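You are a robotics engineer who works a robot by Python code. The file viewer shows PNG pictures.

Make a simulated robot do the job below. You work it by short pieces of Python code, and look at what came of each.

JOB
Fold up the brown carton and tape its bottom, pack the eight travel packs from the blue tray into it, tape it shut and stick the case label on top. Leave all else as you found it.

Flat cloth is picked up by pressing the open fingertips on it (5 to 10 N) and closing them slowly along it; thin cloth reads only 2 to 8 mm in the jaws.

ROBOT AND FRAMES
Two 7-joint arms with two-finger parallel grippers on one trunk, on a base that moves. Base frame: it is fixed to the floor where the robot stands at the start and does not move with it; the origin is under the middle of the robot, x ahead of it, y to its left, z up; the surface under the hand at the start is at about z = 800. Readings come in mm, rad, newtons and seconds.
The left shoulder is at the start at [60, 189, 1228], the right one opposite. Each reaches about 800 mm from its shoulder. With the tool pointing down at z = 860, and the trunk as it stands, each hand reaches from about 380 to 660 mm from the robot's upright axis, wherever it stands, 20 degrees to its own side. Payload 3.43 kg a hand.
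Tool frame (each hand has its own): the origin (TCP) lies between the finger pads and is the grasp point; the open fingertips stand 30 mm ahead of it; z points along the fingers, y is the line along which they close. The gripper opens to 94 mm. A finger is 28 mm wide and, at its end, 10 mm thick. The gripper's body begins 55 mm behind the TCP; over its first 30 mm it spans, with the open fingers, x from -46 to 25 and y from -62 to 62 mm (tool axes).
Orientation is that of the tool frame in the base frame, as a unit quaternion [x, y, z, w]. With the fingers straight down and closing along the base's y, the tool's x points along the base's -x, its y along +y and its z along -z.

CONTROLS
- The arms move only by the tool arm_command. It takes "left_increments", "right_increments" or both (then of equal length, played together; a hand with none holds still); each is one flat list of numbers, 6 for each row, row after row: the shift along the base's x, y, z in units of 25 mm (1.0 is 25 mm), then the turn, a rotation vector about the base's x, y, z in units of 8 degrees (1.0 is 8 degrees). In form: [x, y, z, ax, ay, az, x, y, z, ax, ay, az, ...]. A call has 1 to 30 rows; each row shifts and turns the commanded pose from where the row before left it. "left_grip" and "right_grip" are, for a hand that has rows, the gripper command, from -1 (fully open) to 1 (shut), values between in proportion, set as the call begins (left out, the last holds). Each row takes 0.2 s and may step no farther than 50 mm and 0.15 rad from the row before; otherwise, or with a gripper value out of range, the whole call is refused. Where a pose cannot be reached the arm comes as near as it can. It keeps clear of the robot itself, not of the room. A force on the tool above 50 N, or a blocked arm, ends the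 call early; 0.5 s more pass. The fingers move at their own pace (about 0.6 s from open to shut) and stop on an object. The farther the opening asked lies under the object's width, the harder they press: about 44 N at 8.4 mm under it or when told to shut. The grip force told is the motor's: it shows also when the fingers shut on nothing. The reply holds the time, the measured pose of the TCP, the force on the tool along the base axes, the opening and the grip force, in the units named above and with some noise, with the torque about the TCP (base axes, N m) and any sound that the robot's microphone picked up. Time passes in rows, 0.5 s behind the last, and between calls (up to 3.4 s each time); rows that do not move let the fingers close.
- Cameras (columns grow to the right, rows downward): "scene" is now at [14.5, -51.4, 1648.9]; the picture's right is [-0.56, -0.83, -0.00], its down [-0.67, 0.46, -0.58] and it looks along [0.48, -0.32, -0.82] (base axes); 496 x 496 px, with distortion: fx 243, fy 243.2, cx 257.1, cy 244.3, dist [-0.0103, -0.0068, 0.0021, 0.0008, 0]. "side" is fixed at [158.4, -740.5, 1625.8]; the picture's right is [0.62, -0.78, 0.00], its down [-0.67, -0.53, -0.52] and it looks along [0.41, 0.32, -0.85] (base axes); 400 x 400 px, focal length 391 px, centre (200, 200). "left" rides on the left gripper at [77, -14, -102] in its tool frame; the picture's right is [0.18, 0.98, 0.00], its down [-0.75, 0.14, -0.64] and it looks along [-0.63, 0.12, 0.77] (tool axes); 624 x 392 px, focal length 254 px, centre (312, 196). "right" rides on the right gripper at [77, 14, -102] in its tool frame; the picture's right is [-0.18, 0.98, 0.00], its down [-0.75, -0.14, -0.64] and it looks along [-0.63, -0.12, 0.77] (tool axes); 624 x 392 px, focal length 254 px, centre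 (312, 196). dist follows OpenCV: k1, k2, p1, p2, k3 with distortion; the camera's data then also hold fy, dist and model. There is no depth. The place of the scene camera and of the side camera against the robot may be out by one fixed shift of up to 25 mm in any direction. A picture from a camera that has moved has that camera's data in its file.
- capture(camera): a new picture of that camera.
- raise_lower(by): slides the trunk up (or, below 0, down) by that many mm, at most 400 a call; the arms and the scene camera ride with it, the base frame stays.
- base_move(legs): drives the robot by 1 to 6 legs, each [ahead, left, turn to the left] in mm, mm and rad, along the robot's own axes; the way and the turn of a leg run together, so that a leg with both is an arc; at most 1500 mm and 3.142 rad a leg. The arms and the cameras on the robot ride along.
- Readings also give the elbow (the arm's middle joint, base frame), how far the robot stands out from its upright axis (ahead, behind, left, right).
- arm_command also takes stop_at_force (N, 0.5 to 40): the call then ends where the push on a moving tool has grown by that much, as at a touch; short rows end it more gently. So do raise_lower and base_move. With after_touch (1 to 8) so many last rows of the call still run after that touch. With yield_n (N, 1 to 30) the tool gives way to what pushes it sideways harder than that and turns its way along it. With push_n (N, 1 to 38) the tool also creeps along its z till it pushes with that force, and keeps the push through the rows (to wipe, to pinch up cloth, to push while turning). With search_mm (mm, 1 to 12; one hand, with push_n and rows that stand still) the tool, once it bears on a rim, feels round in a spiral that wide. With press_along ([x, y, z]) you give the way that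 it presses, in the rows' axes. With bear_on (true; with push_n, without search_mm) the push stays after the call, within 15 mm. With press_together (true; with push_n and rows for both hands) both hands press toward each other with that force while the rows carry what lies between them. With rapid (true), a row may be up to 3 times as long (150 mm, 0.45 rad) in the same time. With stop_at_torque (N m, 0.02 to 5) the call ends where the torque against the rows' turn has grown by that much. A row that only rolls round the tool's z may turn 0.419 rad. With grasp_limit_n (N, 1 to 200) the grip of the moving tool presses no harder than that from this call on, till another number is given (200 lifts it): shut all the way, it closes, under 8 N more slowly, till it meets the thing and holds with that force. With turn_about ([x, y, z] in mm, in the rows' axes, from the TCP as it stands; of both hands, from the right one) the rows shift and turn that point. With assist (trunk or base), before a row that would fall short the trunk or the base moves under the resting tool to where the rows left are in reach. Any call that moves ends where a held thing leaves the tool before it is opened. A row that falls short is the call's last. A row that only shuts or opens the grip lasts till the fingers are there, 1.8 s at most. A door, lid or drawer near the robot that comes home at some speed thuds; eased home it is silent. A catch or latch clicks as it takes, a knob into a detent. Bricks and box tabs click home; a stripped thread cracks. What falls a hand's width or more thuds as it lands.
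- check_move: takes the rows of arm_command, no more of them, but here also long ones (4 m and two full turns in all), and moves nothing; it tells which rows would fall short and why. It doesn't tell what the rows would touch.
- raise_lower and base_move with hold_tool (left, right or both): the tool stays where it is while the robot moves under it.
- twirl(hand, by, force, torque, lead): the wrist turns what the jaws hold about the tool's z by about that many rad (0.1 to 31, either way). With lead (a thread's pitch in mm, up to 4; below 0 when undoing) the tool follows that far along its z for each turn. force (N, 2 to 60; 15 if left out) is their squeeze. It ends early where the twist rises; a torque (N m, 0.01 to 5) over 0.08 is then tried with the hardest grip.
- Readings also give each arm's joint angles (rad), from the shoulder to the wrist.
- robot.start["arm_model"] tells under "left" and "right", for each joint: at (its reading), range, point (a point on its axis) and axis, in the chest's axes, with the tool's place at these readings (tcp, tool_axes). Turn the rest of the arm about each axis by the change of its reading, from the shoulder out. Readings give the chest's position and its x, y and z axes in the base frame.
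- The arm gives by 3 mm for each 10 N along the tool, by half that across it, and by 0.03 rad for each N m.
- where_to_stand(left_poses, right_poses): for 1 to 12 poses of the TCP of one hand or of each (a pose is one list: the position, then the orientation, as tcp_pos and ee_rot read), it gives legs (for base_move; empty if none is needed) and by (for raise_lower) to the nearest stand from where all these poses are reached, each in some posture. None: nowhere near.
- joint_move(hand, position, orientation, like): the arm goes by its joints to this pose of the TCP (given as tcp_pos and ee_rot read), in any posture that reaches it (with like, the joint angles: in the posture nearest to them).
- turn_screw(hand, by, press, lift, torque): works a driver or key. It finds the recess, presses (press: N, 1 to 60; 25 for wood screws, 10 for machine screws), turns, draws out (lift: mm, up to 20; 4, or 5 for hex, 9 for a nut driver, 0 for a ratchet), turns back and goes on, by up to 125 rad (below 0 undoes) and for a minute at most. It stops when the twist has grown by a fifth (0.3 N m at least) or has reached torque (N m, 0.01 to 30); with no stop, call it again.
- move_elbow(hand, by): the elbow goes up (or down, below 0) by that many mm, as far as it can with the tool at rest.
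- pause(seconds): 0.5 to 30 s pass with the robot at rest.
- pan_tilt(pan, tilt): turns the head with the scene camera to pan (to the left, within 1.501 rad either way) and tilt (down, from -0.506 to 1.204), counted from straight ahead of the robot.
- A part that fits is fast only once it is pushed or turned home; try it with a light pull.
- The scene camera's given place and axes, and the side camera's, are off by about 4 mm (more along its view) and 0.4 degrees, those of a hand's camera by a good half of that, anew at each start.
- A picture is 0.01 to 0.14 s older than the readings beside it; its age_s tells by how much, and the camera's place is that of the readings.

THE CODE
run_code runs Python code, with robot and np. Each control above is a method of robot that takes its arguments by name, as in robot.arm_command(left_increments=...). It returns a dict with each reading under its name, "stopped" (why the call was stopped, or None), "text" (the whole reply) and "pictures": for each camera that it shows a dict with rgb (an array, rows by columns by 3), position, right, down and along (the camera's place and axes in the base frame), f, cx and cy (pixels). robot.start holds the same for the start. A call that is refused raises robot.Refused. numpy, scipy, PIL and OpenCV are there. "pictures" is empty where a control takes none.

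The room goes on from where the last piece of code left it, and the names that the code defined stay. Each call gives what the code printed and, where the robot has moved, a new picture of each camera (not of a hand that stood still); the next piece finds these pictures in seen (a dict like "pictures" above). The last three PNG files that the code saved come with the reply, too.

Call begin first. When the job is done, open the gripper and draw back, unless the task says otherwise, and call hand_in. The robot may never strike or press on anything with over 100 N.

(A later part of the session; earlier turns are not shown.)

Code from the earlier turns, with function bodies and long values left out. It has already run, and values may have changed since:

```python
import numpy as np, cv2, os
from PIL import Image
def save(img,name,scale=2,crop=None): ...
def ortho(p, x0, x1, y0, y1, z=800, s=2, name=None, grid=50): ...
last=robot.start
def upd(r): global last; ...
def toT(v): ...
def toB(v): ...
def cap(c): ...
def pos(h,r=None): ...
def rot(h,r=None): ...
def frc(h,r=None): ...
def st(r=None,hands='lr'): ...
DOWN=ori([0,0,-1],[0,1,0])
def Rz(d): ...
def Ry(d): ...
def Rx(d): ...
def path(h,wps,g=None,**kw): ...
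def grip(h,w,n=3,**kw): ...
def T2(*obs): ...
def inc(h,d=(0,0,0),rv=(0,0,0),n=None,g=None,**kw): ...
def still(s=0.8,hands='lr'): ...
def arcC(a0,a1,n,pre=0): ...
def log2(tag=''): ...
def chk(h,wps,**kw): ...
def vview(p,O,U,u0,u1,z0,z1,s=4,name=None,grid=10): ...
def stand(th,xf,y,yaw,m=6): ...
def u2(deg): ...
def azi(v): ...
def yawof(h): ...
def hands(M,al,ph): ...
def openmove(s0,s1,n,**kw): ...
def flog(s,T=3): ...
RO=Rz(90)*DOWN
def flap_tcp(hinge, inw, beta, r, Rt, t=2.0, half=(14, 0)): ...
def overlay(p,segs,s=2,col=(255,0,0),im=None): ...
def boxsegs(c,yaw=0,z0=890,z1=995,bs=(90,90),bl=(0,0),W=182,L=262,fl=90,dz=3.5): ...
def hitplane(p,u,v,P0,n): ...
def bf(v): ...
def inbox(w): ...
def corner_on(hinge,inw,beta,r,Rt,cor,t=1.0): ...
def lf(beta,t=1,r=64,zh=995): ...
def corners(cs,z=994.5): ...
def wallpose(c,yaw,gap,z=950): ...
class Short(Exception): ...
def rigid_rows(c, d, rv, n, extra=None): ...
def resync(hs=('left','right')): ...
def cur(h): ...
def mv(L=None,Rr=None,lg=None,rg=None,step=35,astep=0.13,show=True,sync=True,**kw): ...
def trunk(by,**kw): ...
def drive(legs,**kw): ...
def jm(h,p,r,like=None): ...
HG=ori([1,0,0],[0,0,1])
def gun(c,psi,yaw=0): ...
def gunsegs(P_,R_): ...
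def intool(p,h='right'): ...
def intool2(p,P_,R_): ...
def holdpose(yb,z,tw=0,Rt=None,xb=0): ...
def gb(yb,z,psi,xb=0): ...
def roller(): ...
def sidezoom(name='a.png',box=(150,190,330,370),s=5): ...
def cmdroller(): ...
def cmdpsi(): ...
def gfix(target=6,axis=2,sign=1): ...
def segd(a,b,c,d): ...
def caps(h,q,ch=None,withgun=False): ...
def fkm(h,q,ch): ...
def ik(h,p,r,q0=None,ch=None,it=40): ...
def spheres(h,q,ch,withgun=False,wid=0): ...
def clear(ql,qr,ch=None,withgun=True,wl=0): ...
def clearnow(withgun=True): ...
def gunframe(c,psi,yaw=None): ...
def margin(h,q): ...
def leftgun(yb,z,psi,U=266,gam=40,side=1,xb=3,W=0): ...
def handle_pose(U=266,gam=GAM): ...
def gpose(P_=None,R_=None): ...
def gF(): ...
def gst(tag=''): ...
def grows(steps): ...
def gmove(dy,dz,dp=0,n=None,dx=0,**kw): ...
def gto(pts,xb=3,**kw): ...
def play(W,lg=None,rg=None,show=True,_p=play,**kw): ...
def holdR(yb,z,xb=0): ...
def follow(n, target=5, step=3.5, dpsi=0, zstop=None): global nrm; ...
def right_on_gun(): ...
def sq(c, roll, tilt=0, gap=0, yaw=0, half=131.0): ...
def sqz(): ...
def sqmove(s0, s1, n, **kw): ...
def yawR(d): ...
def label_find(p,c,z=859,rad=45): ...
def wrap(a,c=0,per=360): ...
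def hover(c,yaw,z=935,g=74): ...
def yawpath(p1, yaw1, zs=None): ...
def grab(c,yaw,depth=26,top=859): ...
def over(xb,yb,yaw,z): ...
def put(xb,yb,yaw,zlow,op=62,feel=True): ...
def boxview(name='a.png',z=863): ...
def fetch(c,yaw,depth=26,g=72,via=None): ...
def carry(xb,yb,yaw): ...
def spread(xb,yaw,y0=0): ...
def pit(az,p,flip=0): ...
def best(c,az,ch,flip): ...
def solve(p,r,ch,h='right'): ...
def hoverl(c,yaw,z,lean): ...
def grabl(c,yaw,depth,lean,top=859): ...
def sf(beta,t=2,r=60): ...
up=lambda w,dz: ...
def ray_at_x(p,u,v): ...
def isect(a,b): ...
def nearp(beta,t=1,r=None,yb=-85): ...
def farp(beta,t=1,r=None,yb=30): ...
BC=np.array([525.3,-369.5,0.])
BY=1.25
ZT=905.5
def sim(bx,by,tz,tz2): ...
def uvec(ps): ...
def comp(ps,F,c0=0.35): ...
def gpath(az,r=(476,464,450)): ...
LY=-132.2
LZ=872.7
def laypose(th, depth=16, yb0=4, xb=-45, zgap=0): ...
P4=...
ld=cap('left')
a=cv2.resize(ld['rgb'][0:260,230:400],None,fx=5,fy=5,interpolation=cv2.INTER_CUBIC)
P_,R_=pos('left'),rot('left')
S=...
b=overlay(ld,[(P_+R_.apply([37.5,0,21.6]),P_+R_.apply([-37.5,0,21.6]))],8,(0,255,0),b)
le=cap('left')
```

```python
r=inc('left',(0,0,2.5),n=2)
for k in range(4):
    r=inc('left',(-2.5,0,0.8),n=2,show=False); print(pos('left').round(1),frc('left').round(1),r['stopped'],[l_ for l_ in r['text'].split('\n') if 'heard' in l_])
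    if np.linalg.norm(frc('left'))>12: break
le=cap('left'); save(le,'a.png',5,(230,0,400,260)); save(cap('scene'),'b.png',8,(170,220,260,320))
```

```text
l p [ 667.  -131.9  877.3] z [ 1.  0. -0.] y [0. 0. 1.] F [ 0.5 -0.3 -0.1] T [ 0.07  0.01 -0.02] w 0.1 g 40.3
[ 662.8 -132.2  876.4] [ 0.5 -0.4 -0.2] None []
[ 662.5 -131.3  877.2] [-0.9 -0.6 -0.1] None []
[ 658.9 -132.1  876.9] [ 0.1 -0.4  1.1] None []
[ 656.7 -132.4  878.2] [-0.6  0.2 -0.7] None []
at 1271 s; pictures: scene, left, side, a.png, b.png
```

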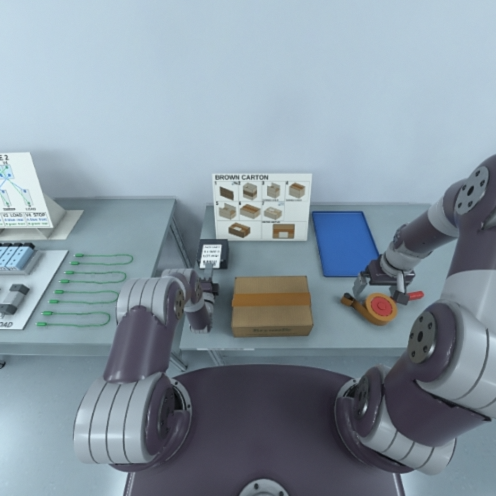

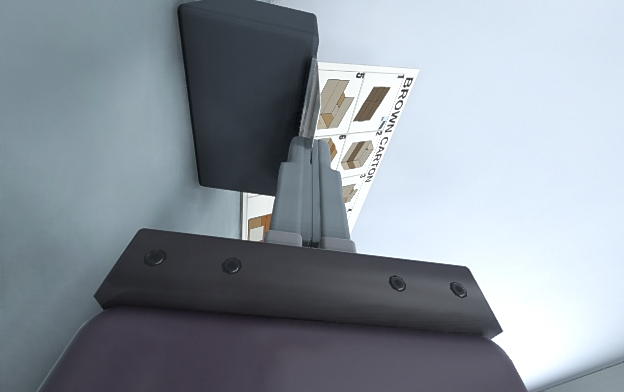

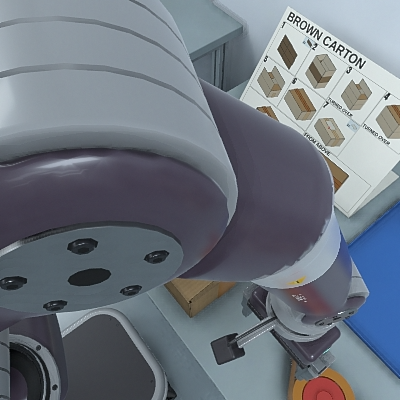

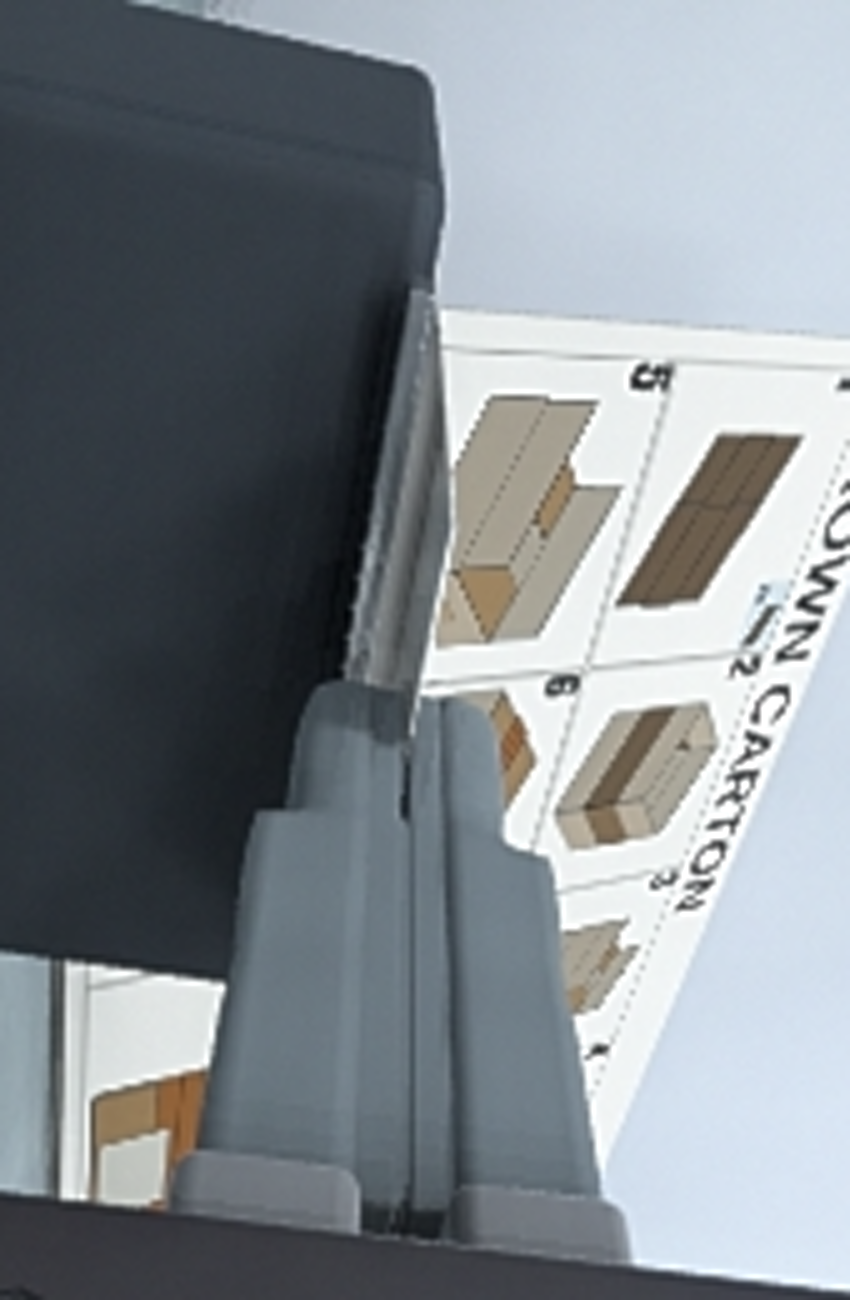

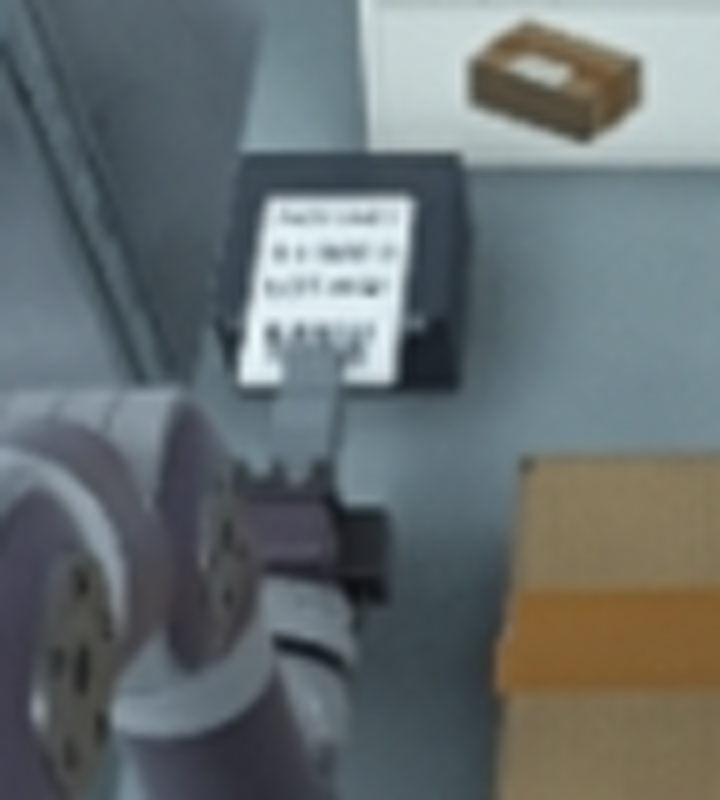

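```python
w=[((625,LY,890),HG),((570,LY,1000),HG),((520,-200,1020),Rz(-45)*Ry(8)*HG),laypose(16,zgap=40)]
if chk('left',w):
    path('left',w[:1],step=10,show=False); path('left',w[1:],step=22,astep=0.1); upd(robot.pause(seconds=0.5)); st(None,'l'); print(last['left_joint angles'])
    le=cap('left'); save(le,'a.png',2); save(cap('scene'),'b.png',8,(190,250,330,350))
```

```text
every row is in reach
l p [ 480.4 -303.4  980.5] z [ 0.02 -0.96 -0.27] y [ 0.01 -0.27  0.96] F [ 0.1  0.3 -0.4] T [ 0.03 -0.    0.01] w 0.1 g 40.5
l p [ 480.4 -303.2  980.5] z [ 0.02 -0.96 -0.27] y [ 0.01 -0.27  0.96] F [ 0.2 -1.  -0.5] T [ 0.04 -0.02  0.  ] w 0.1 g 40.9
[0.127, 0.822, 1.044, 1.25, -1.688, -1.297, -1.543]
at 1278 s; pictures: scene, left, side, a.png, b.png
```

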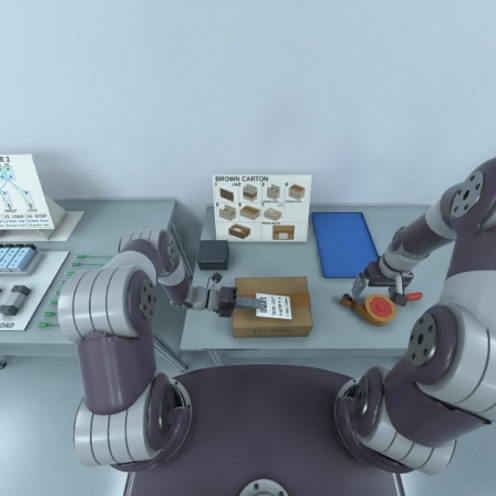

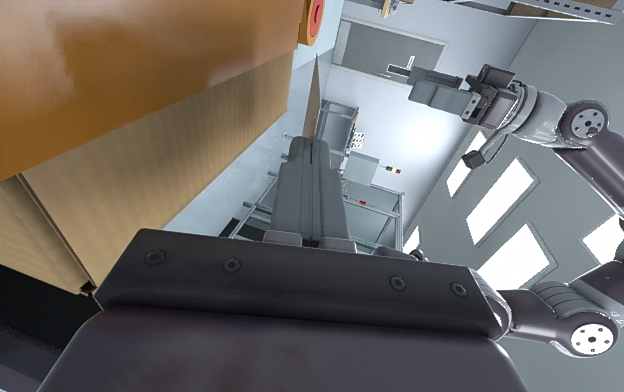

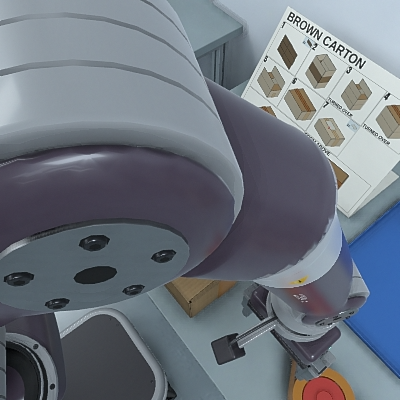

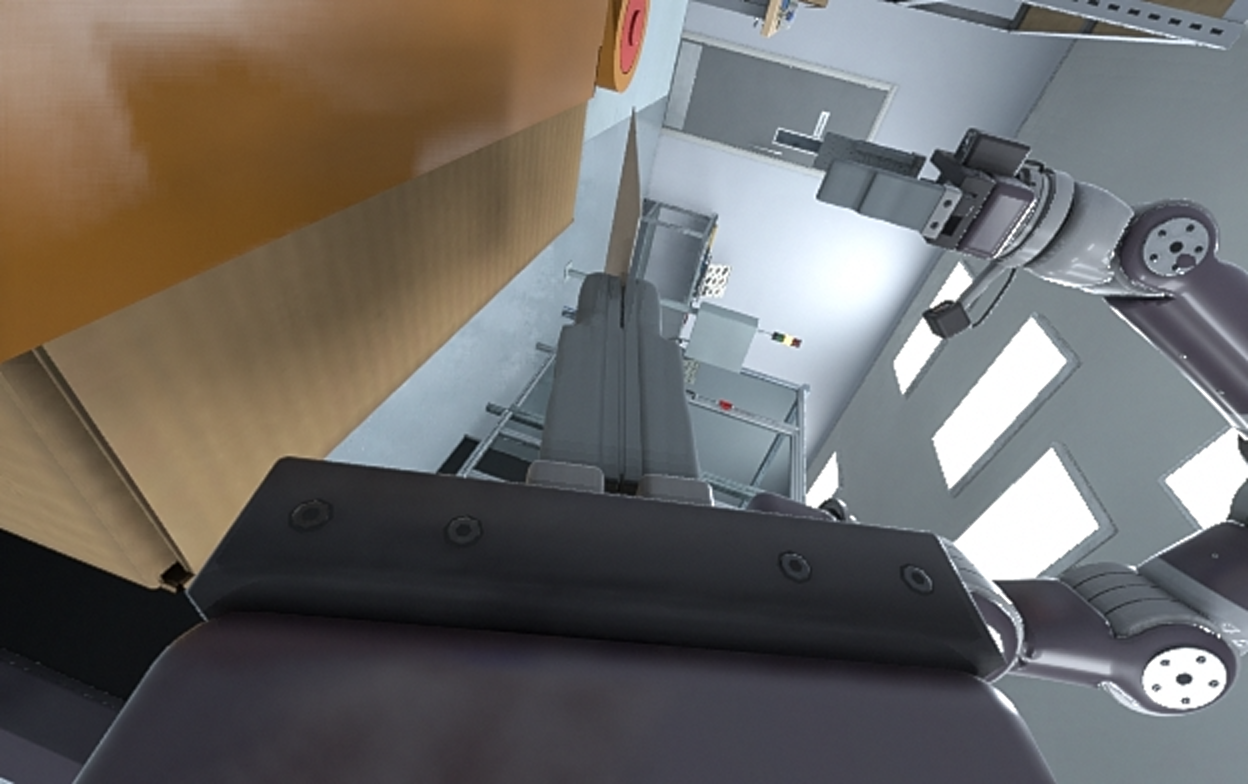

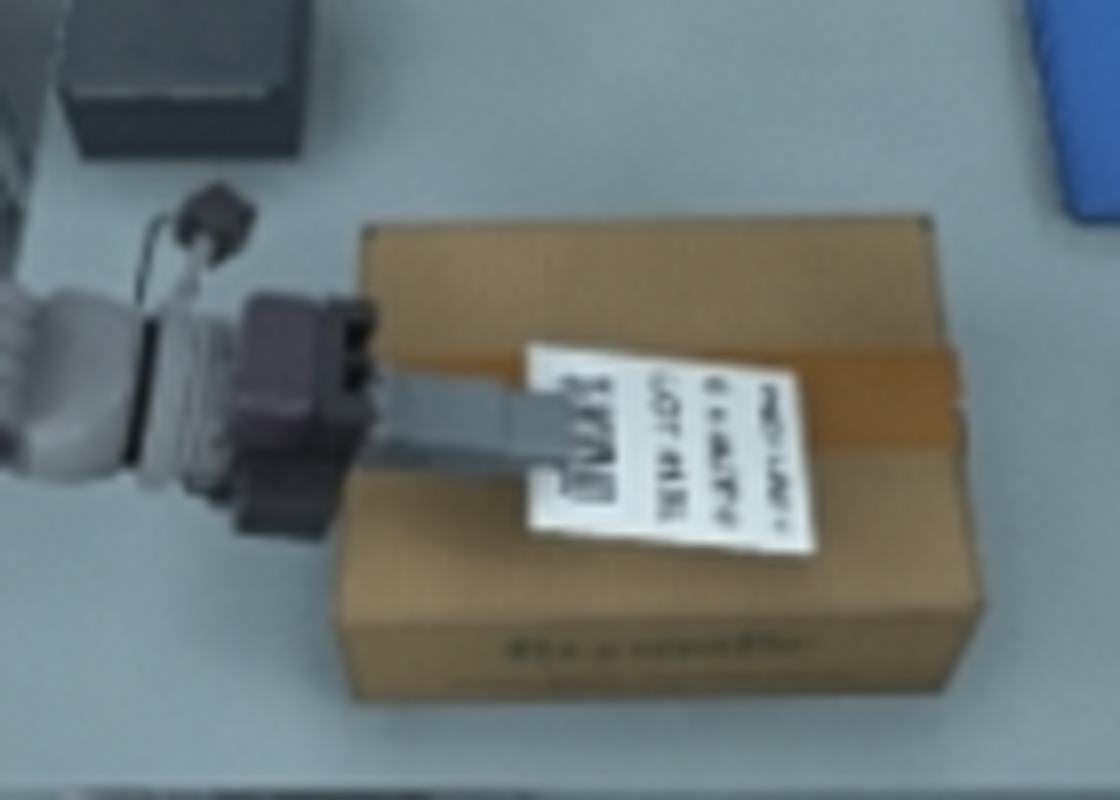

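```python
w=[((480,-560,1070),Rz(45)*DOWN),((482,-470,1040),Rx(-5)*RO)]
if chk('right',w):
    path('right',w); upd(robot.pause(seconds=0.5)); print(clearnow(False)); rd=cap('right')
    P_,R_=pos('left'),rot('left'); Q=[P_+R_.apply([sx*37.5,0,sz]) for sx,sz in ((1,14),(-1,14),(-1,126),(1,126))]
    S=[(Q[i],Q[(i+1)%4]) for i in range(4)]+boxsegs(BC,BY,800,ZT,None,(90,90),W=183)
    Image.fromarray(overlay(rd,S,3)[0:800,400:1500]).save('a.png')
```

```text
every row is in reach
r p [ 484.7 -468.1 1039.8] z [-0.01 -0.08 -1.  ] y [-1.   -0.    0.01] F [ 0.  -0.5  0. ] T [-0.02 -0.03 -0.02] w 94.1 g 0.1
(123, 'f1', 'f1')
at 1282 s; pictures: scene, right, side, a.png
```

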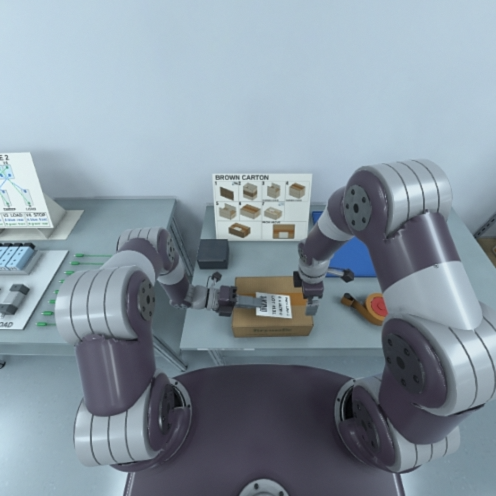

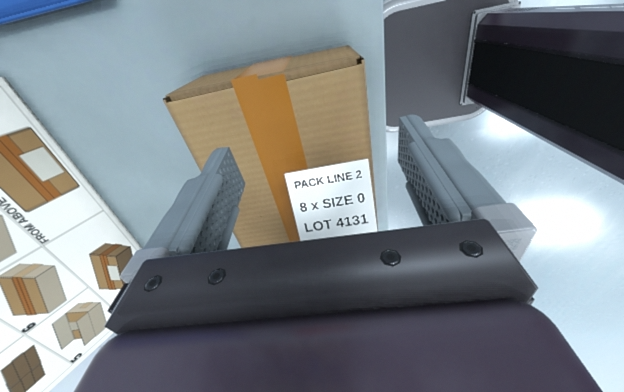

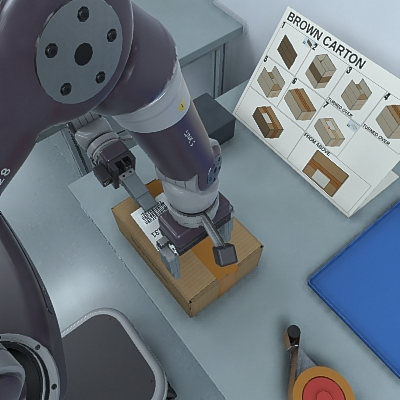

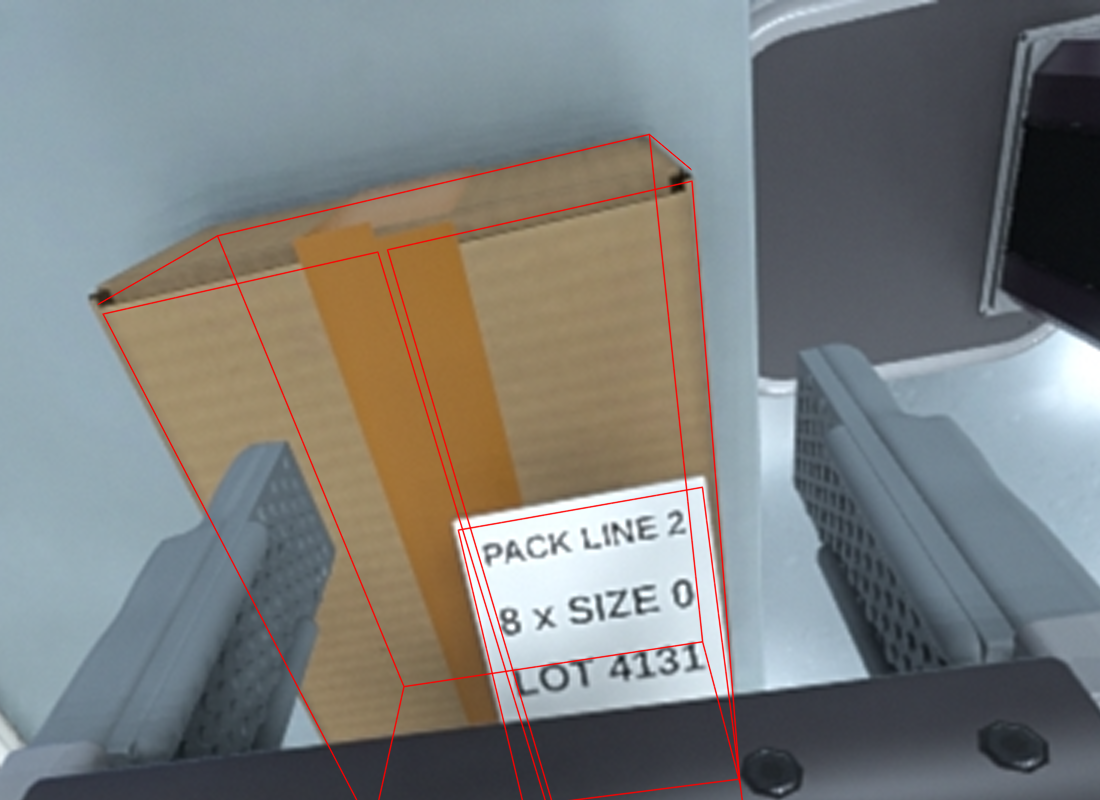

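```python
def laypose(th,yb0=2,xb=-44,zgap=0):
    Rt=Rz(BY)*Rz(-90)*Ry(th)*HG; far=bf([xb,yb0-57,ZT+zgap])
    return far-Rt.apply([0,0,129]),Rt
RP=Rx(22)*RO
def presspose(yb,z,xb=-44): return inbox((np.array([xb,yb,z])-RP.apply([14,0,30]),RP))
wr=[presspose(-95,975),presspose(-70,935)]
if chk('left',[laypose(16,zgap=5)]) and chk('right',wr+[presspose(-45,ZT),presspose(45,ZT)]):
    path('left',[laypose(16,zgap=5)],step=5,stop_at_force=3)
    path('right',wr,g=0,step=15,grasp_limit_n=20); upd(robot.pause(seconds=0.5)); st(); print(clearnow(False))
    le=cap('left'); save(le,'a.png',4,(200,0,440,220)); rd=cap('right'); save(rd,'b.png',2)
```

```text
every row is in reach
every row is in reach
l p [ 479.2 -300.   946.6] z [ 0.02 -0.96 -0.27] y [ 0.01 -0.27  0.96] F [-0.9  1.  -0.5] T [-0.03  0.02  0.03] w 0.1 g 40.5
r p [ 482.8 -440.9  967.2] z [-0.01  0.38 -0.93] y [-1.   -0.02  0.  ] F [ 0.7  0.6 -0.4] T [ 0.03  0.02 -0.05] w 50.1 g 0.1
l p [ 479.1 -300.2  946.6] z [ 0.02 -0.96 -0.27] y [ 0.01 -0.27  0.96] F [-0.8  0.6 -0.2] T [ 0.02  0.01 -0.01] w 0.1 g 40.7
r p [ 483.  -440.5  967.1] z [-0.01  0.37 -0.93] y [-1.   -0.02  0.  ] F [-0.9 -0.  -0.6] T [-0.04 -0.03 -0.02] w 38.0 g 0.1
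(83, 'f1', 'f1')
at 1287 s; pictures: scene, right, left, side, a.png, b.png
```

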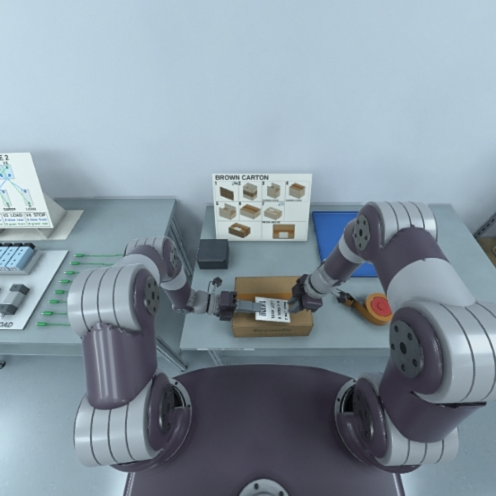

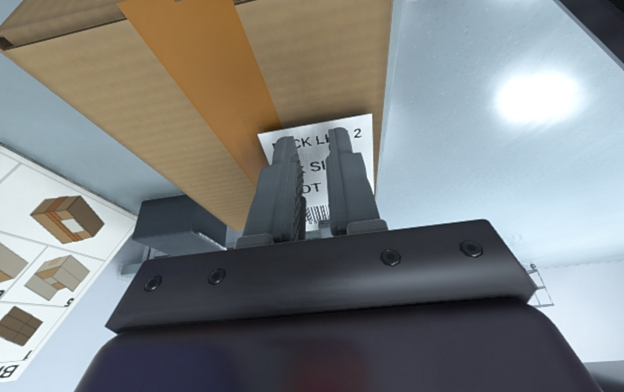

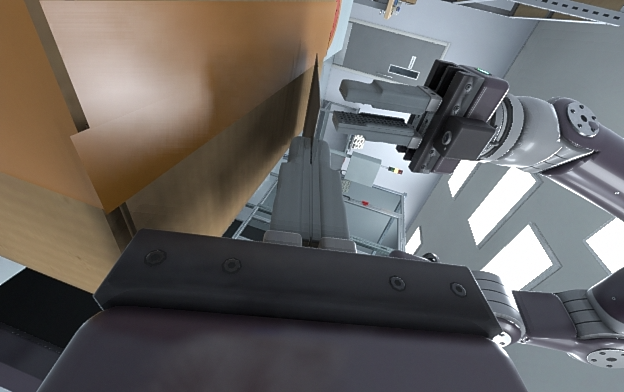

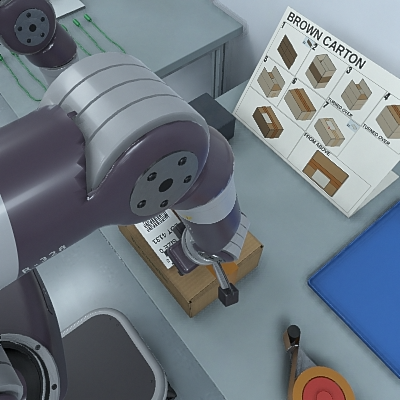

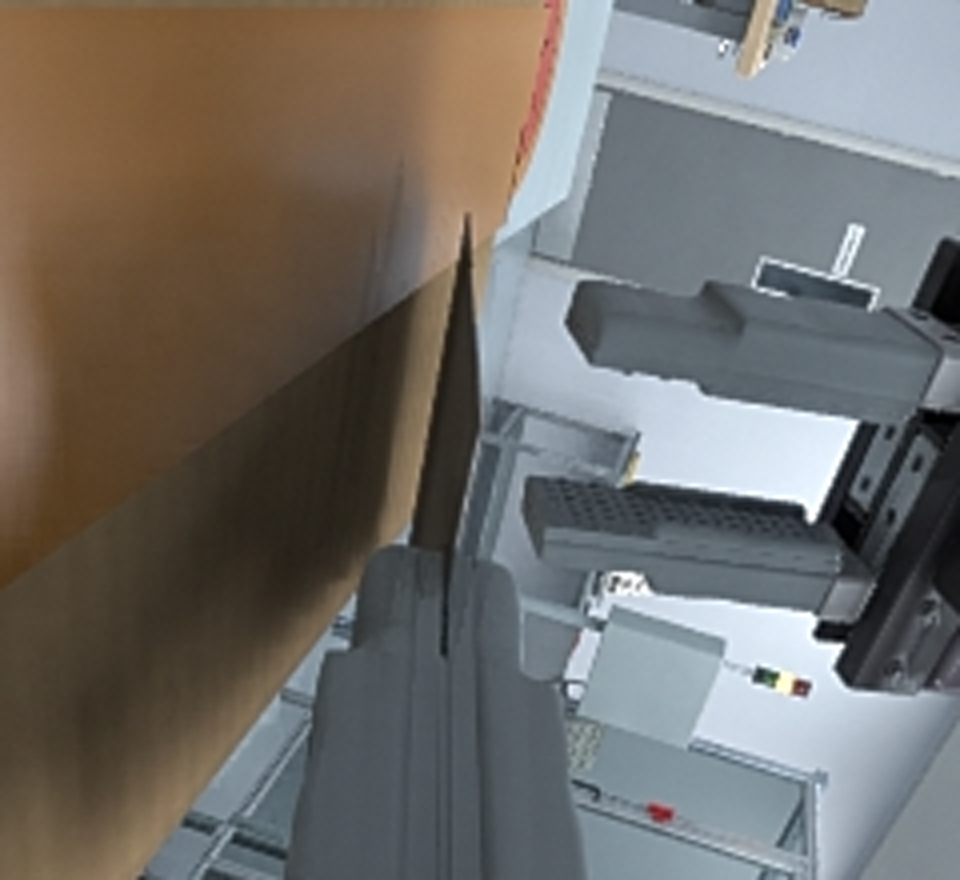

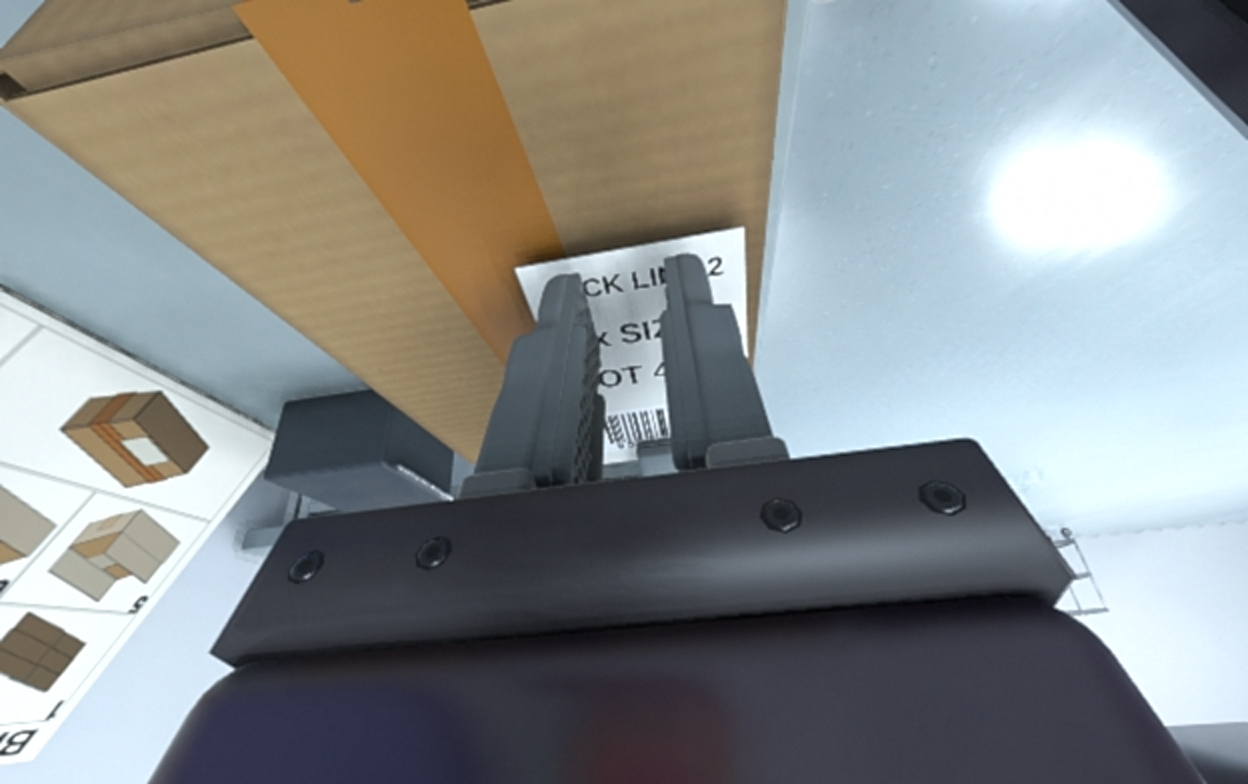

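```python
grip('right',30,3,show=False,grasp_limit_n=200)
for k in range(8):
    r=inc('left',(0,0,-1),n=2,show=False); upd(robot.pause(seconds=0.5)); f=toT(last['left_mean force'])
    print((pos('left')+rot('left').apply([0,0,129]))[2].round(1),f.round(1),toT(last['left_torque']).round(2))
    if f[2]>0.5 or (pos('left')+rot('left').apply([0,0,129]))[2]<ZT-1: break
path('right',[presspose(-47,916)],step=8,show=False)
r=path('right',[presspose(-47,905)],step=1,stop_at_force=2); upd(robot.pause(seconds=0.5)); st()
print(Rz(-BY).apply(pos('right')+rot('right').apply([14,0,30])-BC).round(1))
le=cap('left'); save(le,'a.png',4,(200,0,440,220))
```

```text
911.2 [-0.2 -0.1 -0.2] [-0.01 -0.    0.01]
910.8 [-0.2 -0.1  0.4] [0.01 0.   0.01]
909.0 [0.2 0.1 0. ] [ 0.01  0.   -0.02]
907.5 [0.3 0.1 0.2] [-0.01 -0.   -0.01]
907.1 [-0.  -0.  -0.1] [-0.01  0.01 -0.01]
906.5 [-0.1  0.1  0.2] [-0.03  0.02 -0.01]
904.3 [0.3 0.1 0.3] [-0.08  0.05  0.02]
r p [ 481.8 -415.7  939.6] z [-0.01  0.37 -0.93] y [-1.   -0.02  0.  ] F [ 0.2 -0.1  0.4] T [-0.04  0.    0.  ] w 30.1 g 0.1
STOPPED stopped in row 11 (right hand): the force on the tool changed by as much as was asked; the commanded pose now lies on the row's line, as far along as the tool got
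l p [ 478.7 -300.7  939.2] z [ 0.02 -0.96 -0.27] y [ 0.01 -0.27  0.96] F [-0.3 -0.5  0.6] T [-0.07  0.04 -0.02] w 0.1 g 40.2
r p [ 481.8 -415.7  939.7] z [-0.01  0.38 -0.93] y [-1.   -0.02  0.  ] F [-0.3 -0.5  0.7] T [ 0.01 -0.02  0.  ] w 30.1 g 0.0
[-44.5 -47.  906.6]
at 1302 s; pictures: scene, right, left, side, a.png
```

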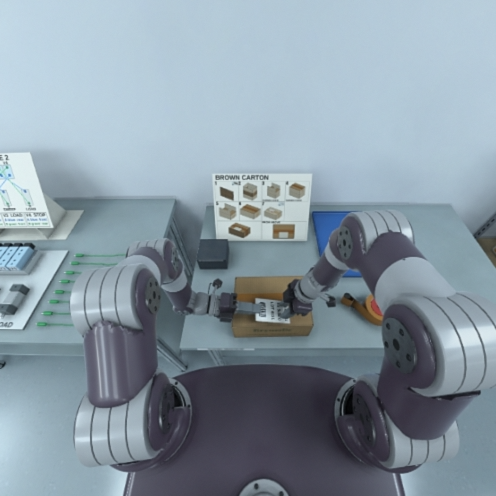

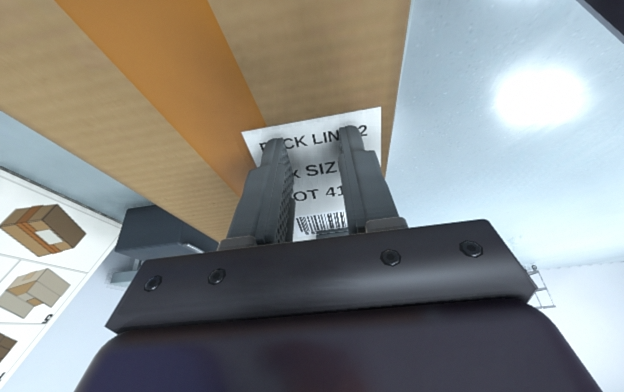

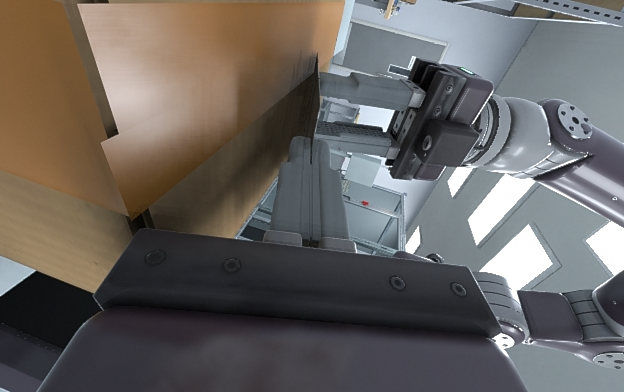

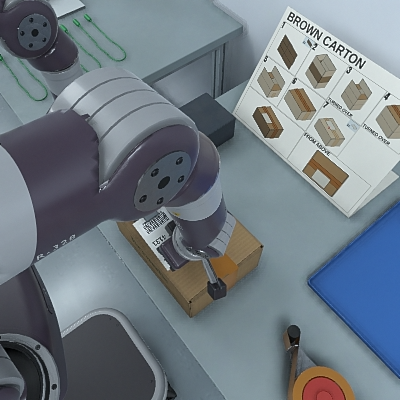

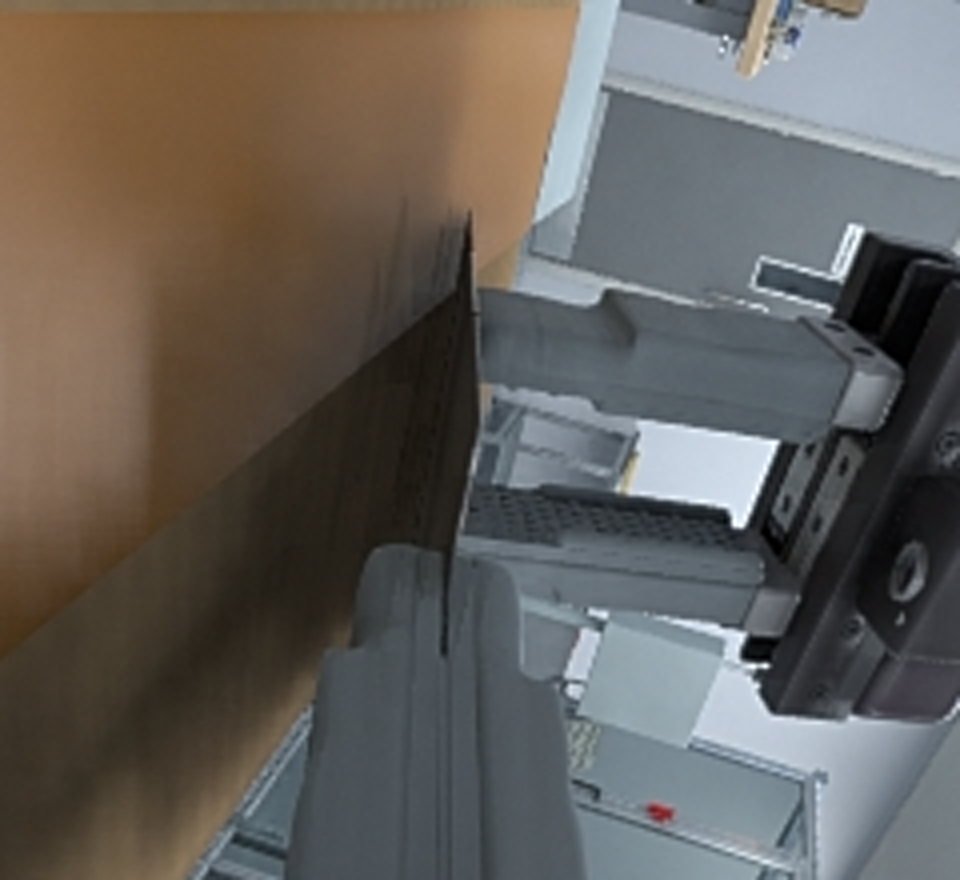

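```python
r=play({'right':[np.zeros(6)]*4},push_n=3,bear_on=True,press_along=[0,0,-1]); st(None,'l')
grip('left',12,4,grasp_limit_n=200); st(None,'r')
resync(['left'])
inc('left',Rz(BY).apply([0,4,-6]),n=4); 
le=cap('left'); save(le,'a.png',4,(200,0,440,220))
inc('left',Rz(BY).apply([0,22,0]),n=8); st(None,'r')
inc('left',Rz(BY).apply([0,25,12]),n=4,show=False); upd(robot.pause(seconds=0.5)); st()
le=cap('left'); save(le,'b.png',4,(150,0,440,220))
```

```text
r p [ 481.9 -415.6  939.3] z [-0.01  0.37 -0.93] y [-1.   -0.02  0.  ] F [0.3 0.3 3.4] T [-0.03  0.03  0.  ] w 30.1 g 0.1
l p [ 478.7 -300.7  939. ] z [ 0.02 -0.96 -0.27] y [ 0.01 -0.27  0.96] F [0.3 0.8 0.7] T [-0.08  0.04  0.01] w 0.1 g 40.9
l p [ 478.4 -302.1  939.1] z [ 0.02 -0.96 -0.27] y [ 0.01 -0.27  0.96] F [-0.6 -0.  -0.8] T [ 0.   -0.02  0.  ] w 11.9 g 0.1
r p [ 482.2 -416.6  940.2] z [-0.01  0.37 -0.93] y [-1.   -0.02  0.  ] F [ 0.7 -0.   1.4] T [0.02 0.   0.04] w 30.1 g 0.0
l p [ 478.1 -297.   933.5] z [ 0.02 -0.96 -0.27] y [ 0.01 -0.27  0.96] F [-0.9  0.3 -0.1] T [ 0.   -0.01  0.  ] w 11.9 g 0.3
l p [ 478.6 -274.8  933.9] z [ 0.02 -0.96 -0.27] y [ 0.01 -0.27  0.96] F [ 0.  -0.2 -0.3] T [-0.03  0.   -0.02] w 11.9 g 0.1
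r p [ 481.5 -415.1  938.1] z [-0.01  0.37 -0.93] y [-1.   -0.02  0.  ] F [ 0.2 -0.5  0.9] T [-0.03  0.02  0.03] w 30.1 g 0.2
l p [ 478.5 -250.6  945.7] z [ 0.02 -0.96 -0.27] y [ 0.01 -0.27  0.96] F [-0.2 -0.9 -0.2] T [-0.    0.01  0.01] w 11.9 g 0.1
r p [ 481.5 -415.1  938.1] z [-0.01  0.37 -0.93] y [-1.   -0.02  0.  ] F [ 0.9 -0.6  3.7] T [-0.06 -0.01  0.01] w 30.1 g 0.1
at 1310 s; pictures: scene, left, side, a.png, b.png
```

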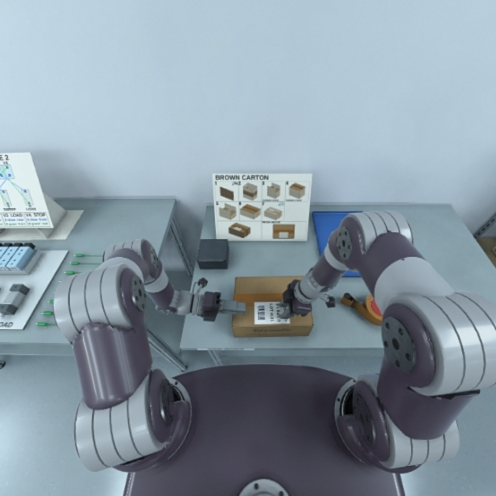

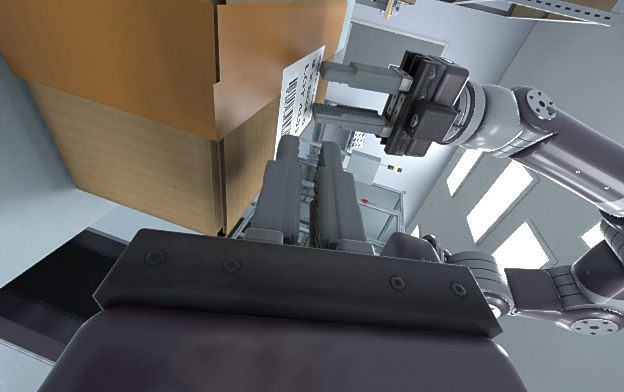

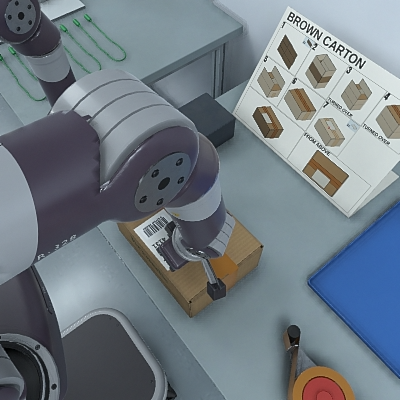

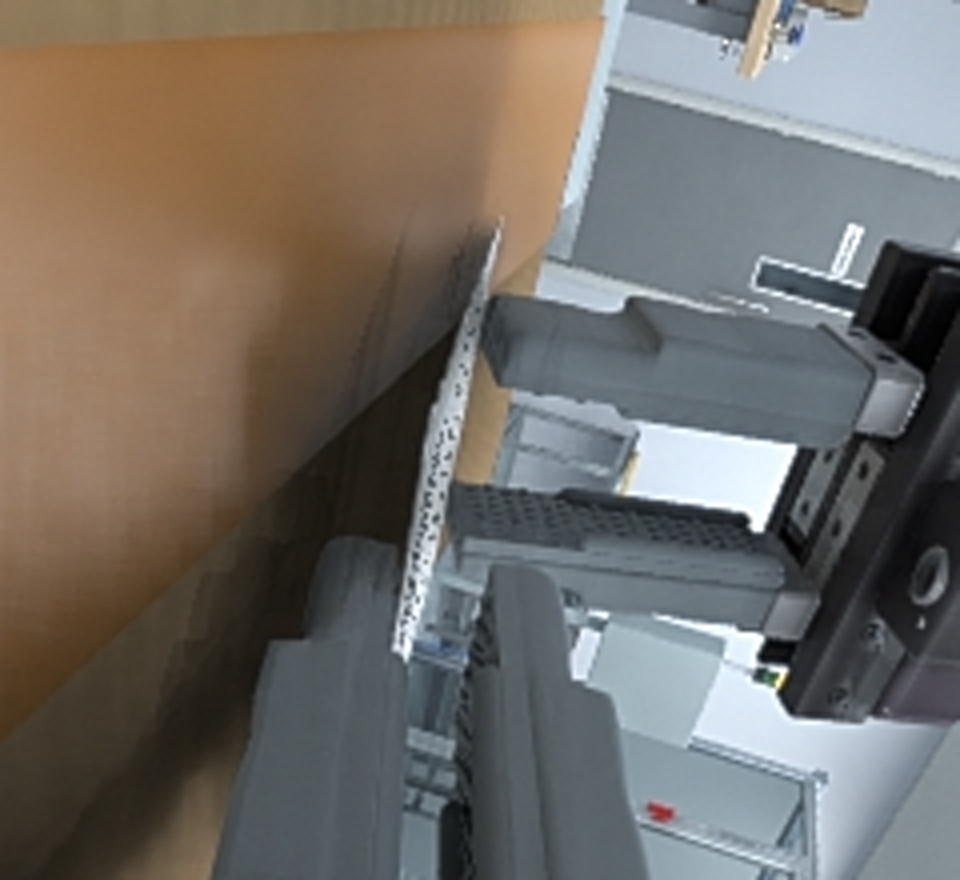

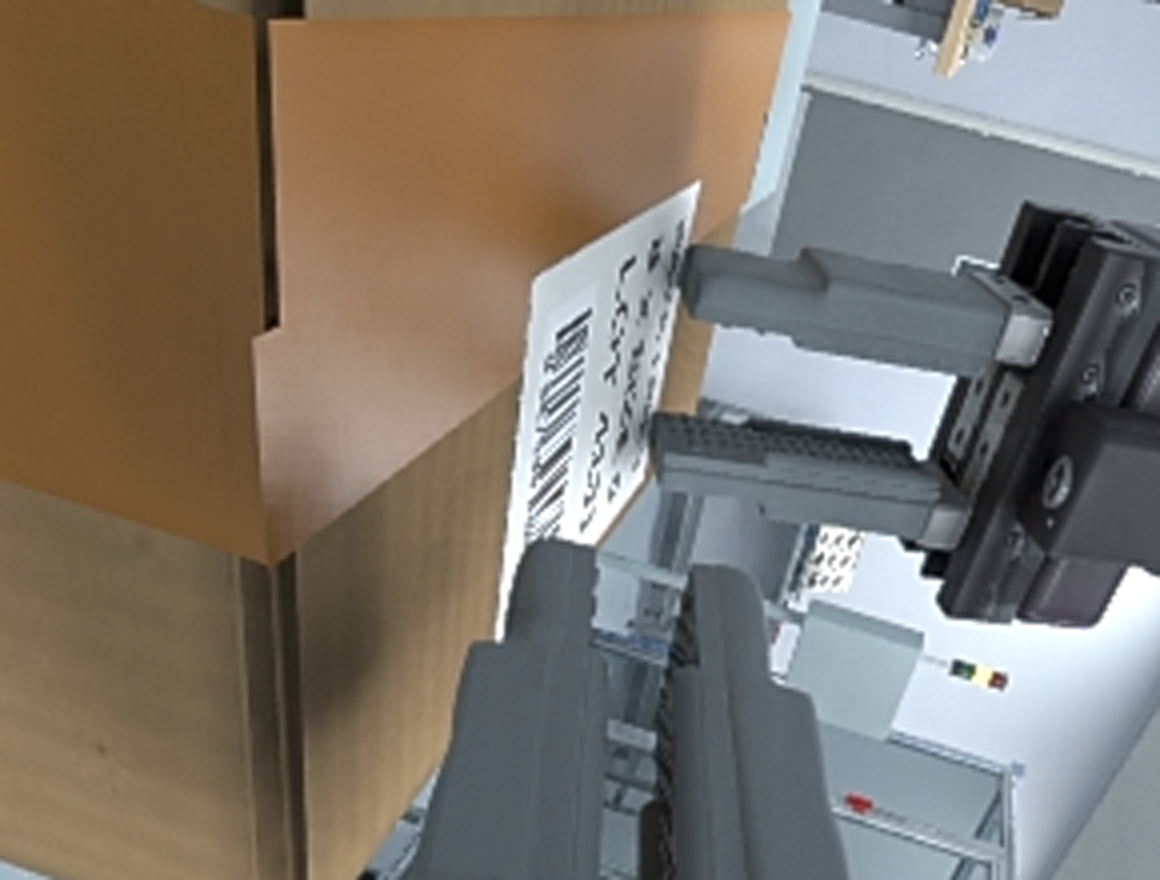

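```python
pl,rl=cur('left'); w=[(pl+[0,60,40],rl),(pl+[-10,140,90],Rz(25)*rl)]
if chk('left',w): path('left',w,step=20,show=False)
def presshere(n=12,t=7):
    r=play({'right':[np.zeros(6)]*t},push_n=n,press_along=[0,0,-1],show=False)
    print('press',Rz(-BY).apply(pos('right')+rot('right').apply([14,0,30])-BC).round(1),frc('right').round(1),last['right_width'],[l_ for l_ in r['text'].split('\n') if 'heard' in l_],r['stopped'])
resync(['right']); presshere(); yb0=-47
for yb,op in [(2,4),(45,50),(2,50)]:
    resync(['right'])
    path('right',[presspose(yb0,914)],step=4,show=False); path('right',[presspose(yb,914)],g=op,step=10,show=False); path('right',[presspose(yb,906.5)],step=3,show=False); presshere(); yb0=yb
resync(['right']); path('right',[presspose(yb0,916)],step=4,show=False)
w=[presspose(-20,960),((482,-440,1040),Rx(-5)*RO)]
if chk('right',w): path('right',w,g=94,step=20)
upd(robot.pause(seconds=0.5)); rd=cap('right'); ortho(rd,420,640,-520,-220,ZT,3,'a.png',20)
```

```text
every row is in reach
press [-45.  -46.  904.6] [-0.9  0.9 12.3] 30.0 [] None
press [-43.7   0.6 903.9] [-1.4  0.8 11.2] 4.0 [] None
press [-44.9  44.3 904.4] [-1.9  0.6 10.3] 49.7 [] None
press [-44.2   2.6 904.3] [-2.1  1.5 10.6] 49.9 [] None
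every row is in reach
r p [ 482.9 -439.7 1037.4] z [ 0.   -0.09 -1.  ] y [-1. -0. -0.] F [ 0.2  0.4 -0.2] T [ 0.03  0.02 -0.02] w 94.2 g 0.3
at 1333 s; pictures: scene, right, left, side, a.png
```

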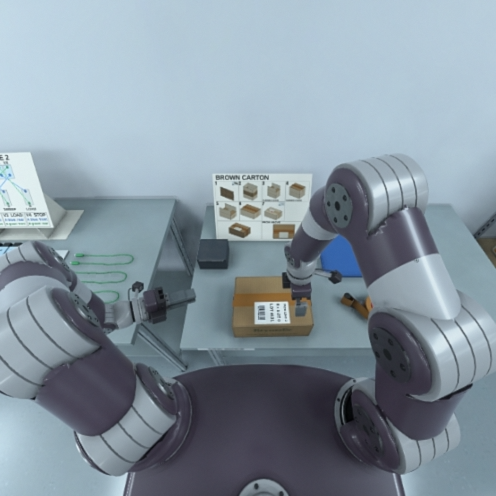

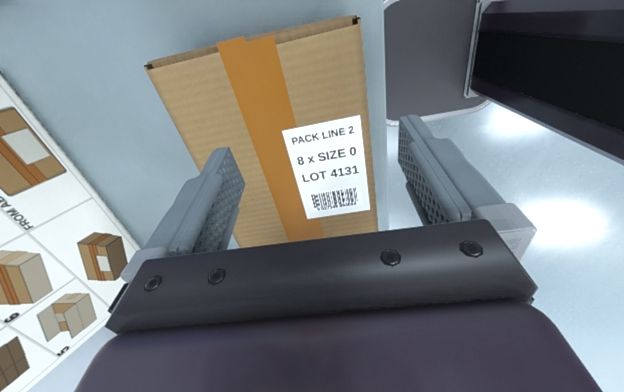

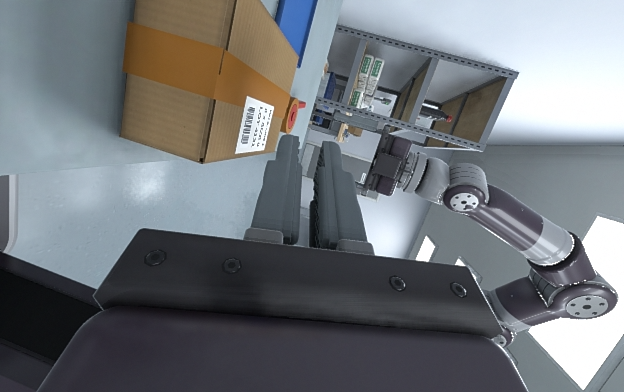

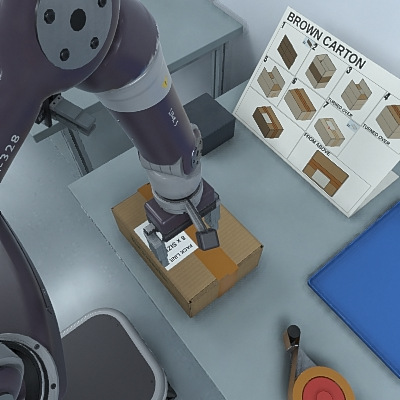

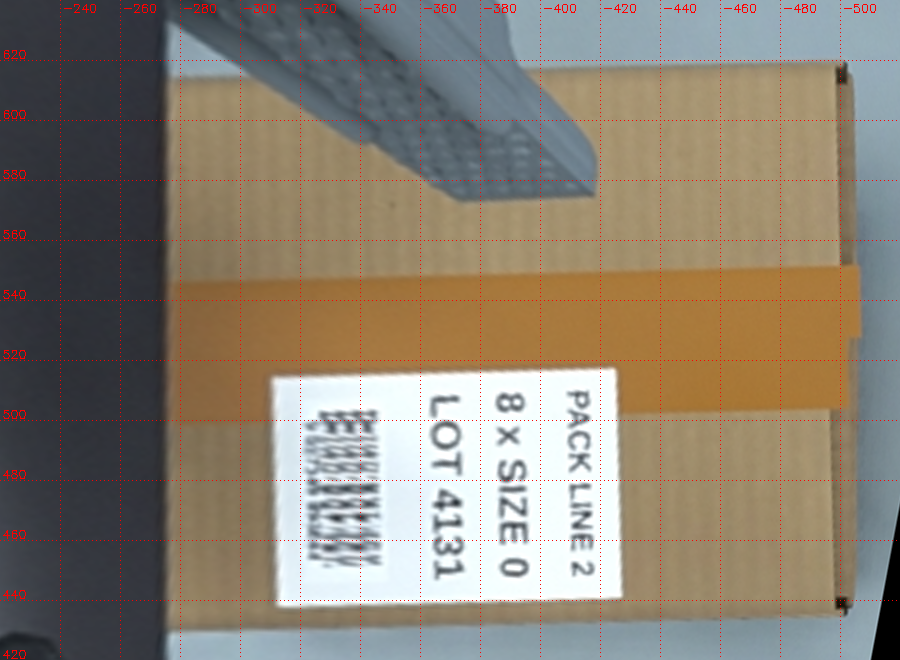

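```python
w=[presspose(-20,960),presspose(0,916)]
path('right',w,g=30,step=20,show=False); path('right',[presspose(0,906.5)],step=3,show=False)
row=np.r_[toB(Rz(BY).apply([0,1.0,0]))/25,0,0,0]
r=play({'right':[np.zeros(6)]*3+[row]*8},push_n=3,press_along=[0,0,-1]); print(Rz(-BY).apply(pos('right')+rot('right').apply([14,0,30])-BC).round(1))
resync(['right']); path('right',[presspose(8,916)],step=4,show=False)
path('right',[presspose(-20,960),((482,-440,1040),Rx(-5)*RO)],g=94,step=20)
upd(robot.pause(seconds=0.5)); rd2=cap('right'); ortho(rd2,420,640,-520,-220,ZT,3,'a.png',20)
```

```text
r p [ 480.7 -362.2  937.6] z [-0.01  0.37 -0.93] y [-1.   -0.02  0.  ] F [ 0.4 -0.2  2.1] T [-0.04  0.03  0.05] w 29.7 g 0.0
[-44.4   6.4 904.5]
r p [ 483.1 -440.8 1040.4] z [ 0.01 -0.08 -1.  ] y [-1.   -0.   -0.01] F [ 0.7 -0.7 -0.5] T [-0.    0.05  0.  ] w 93.9 g 0.0
at 1342 s; pictures: scene, side, a.png
```

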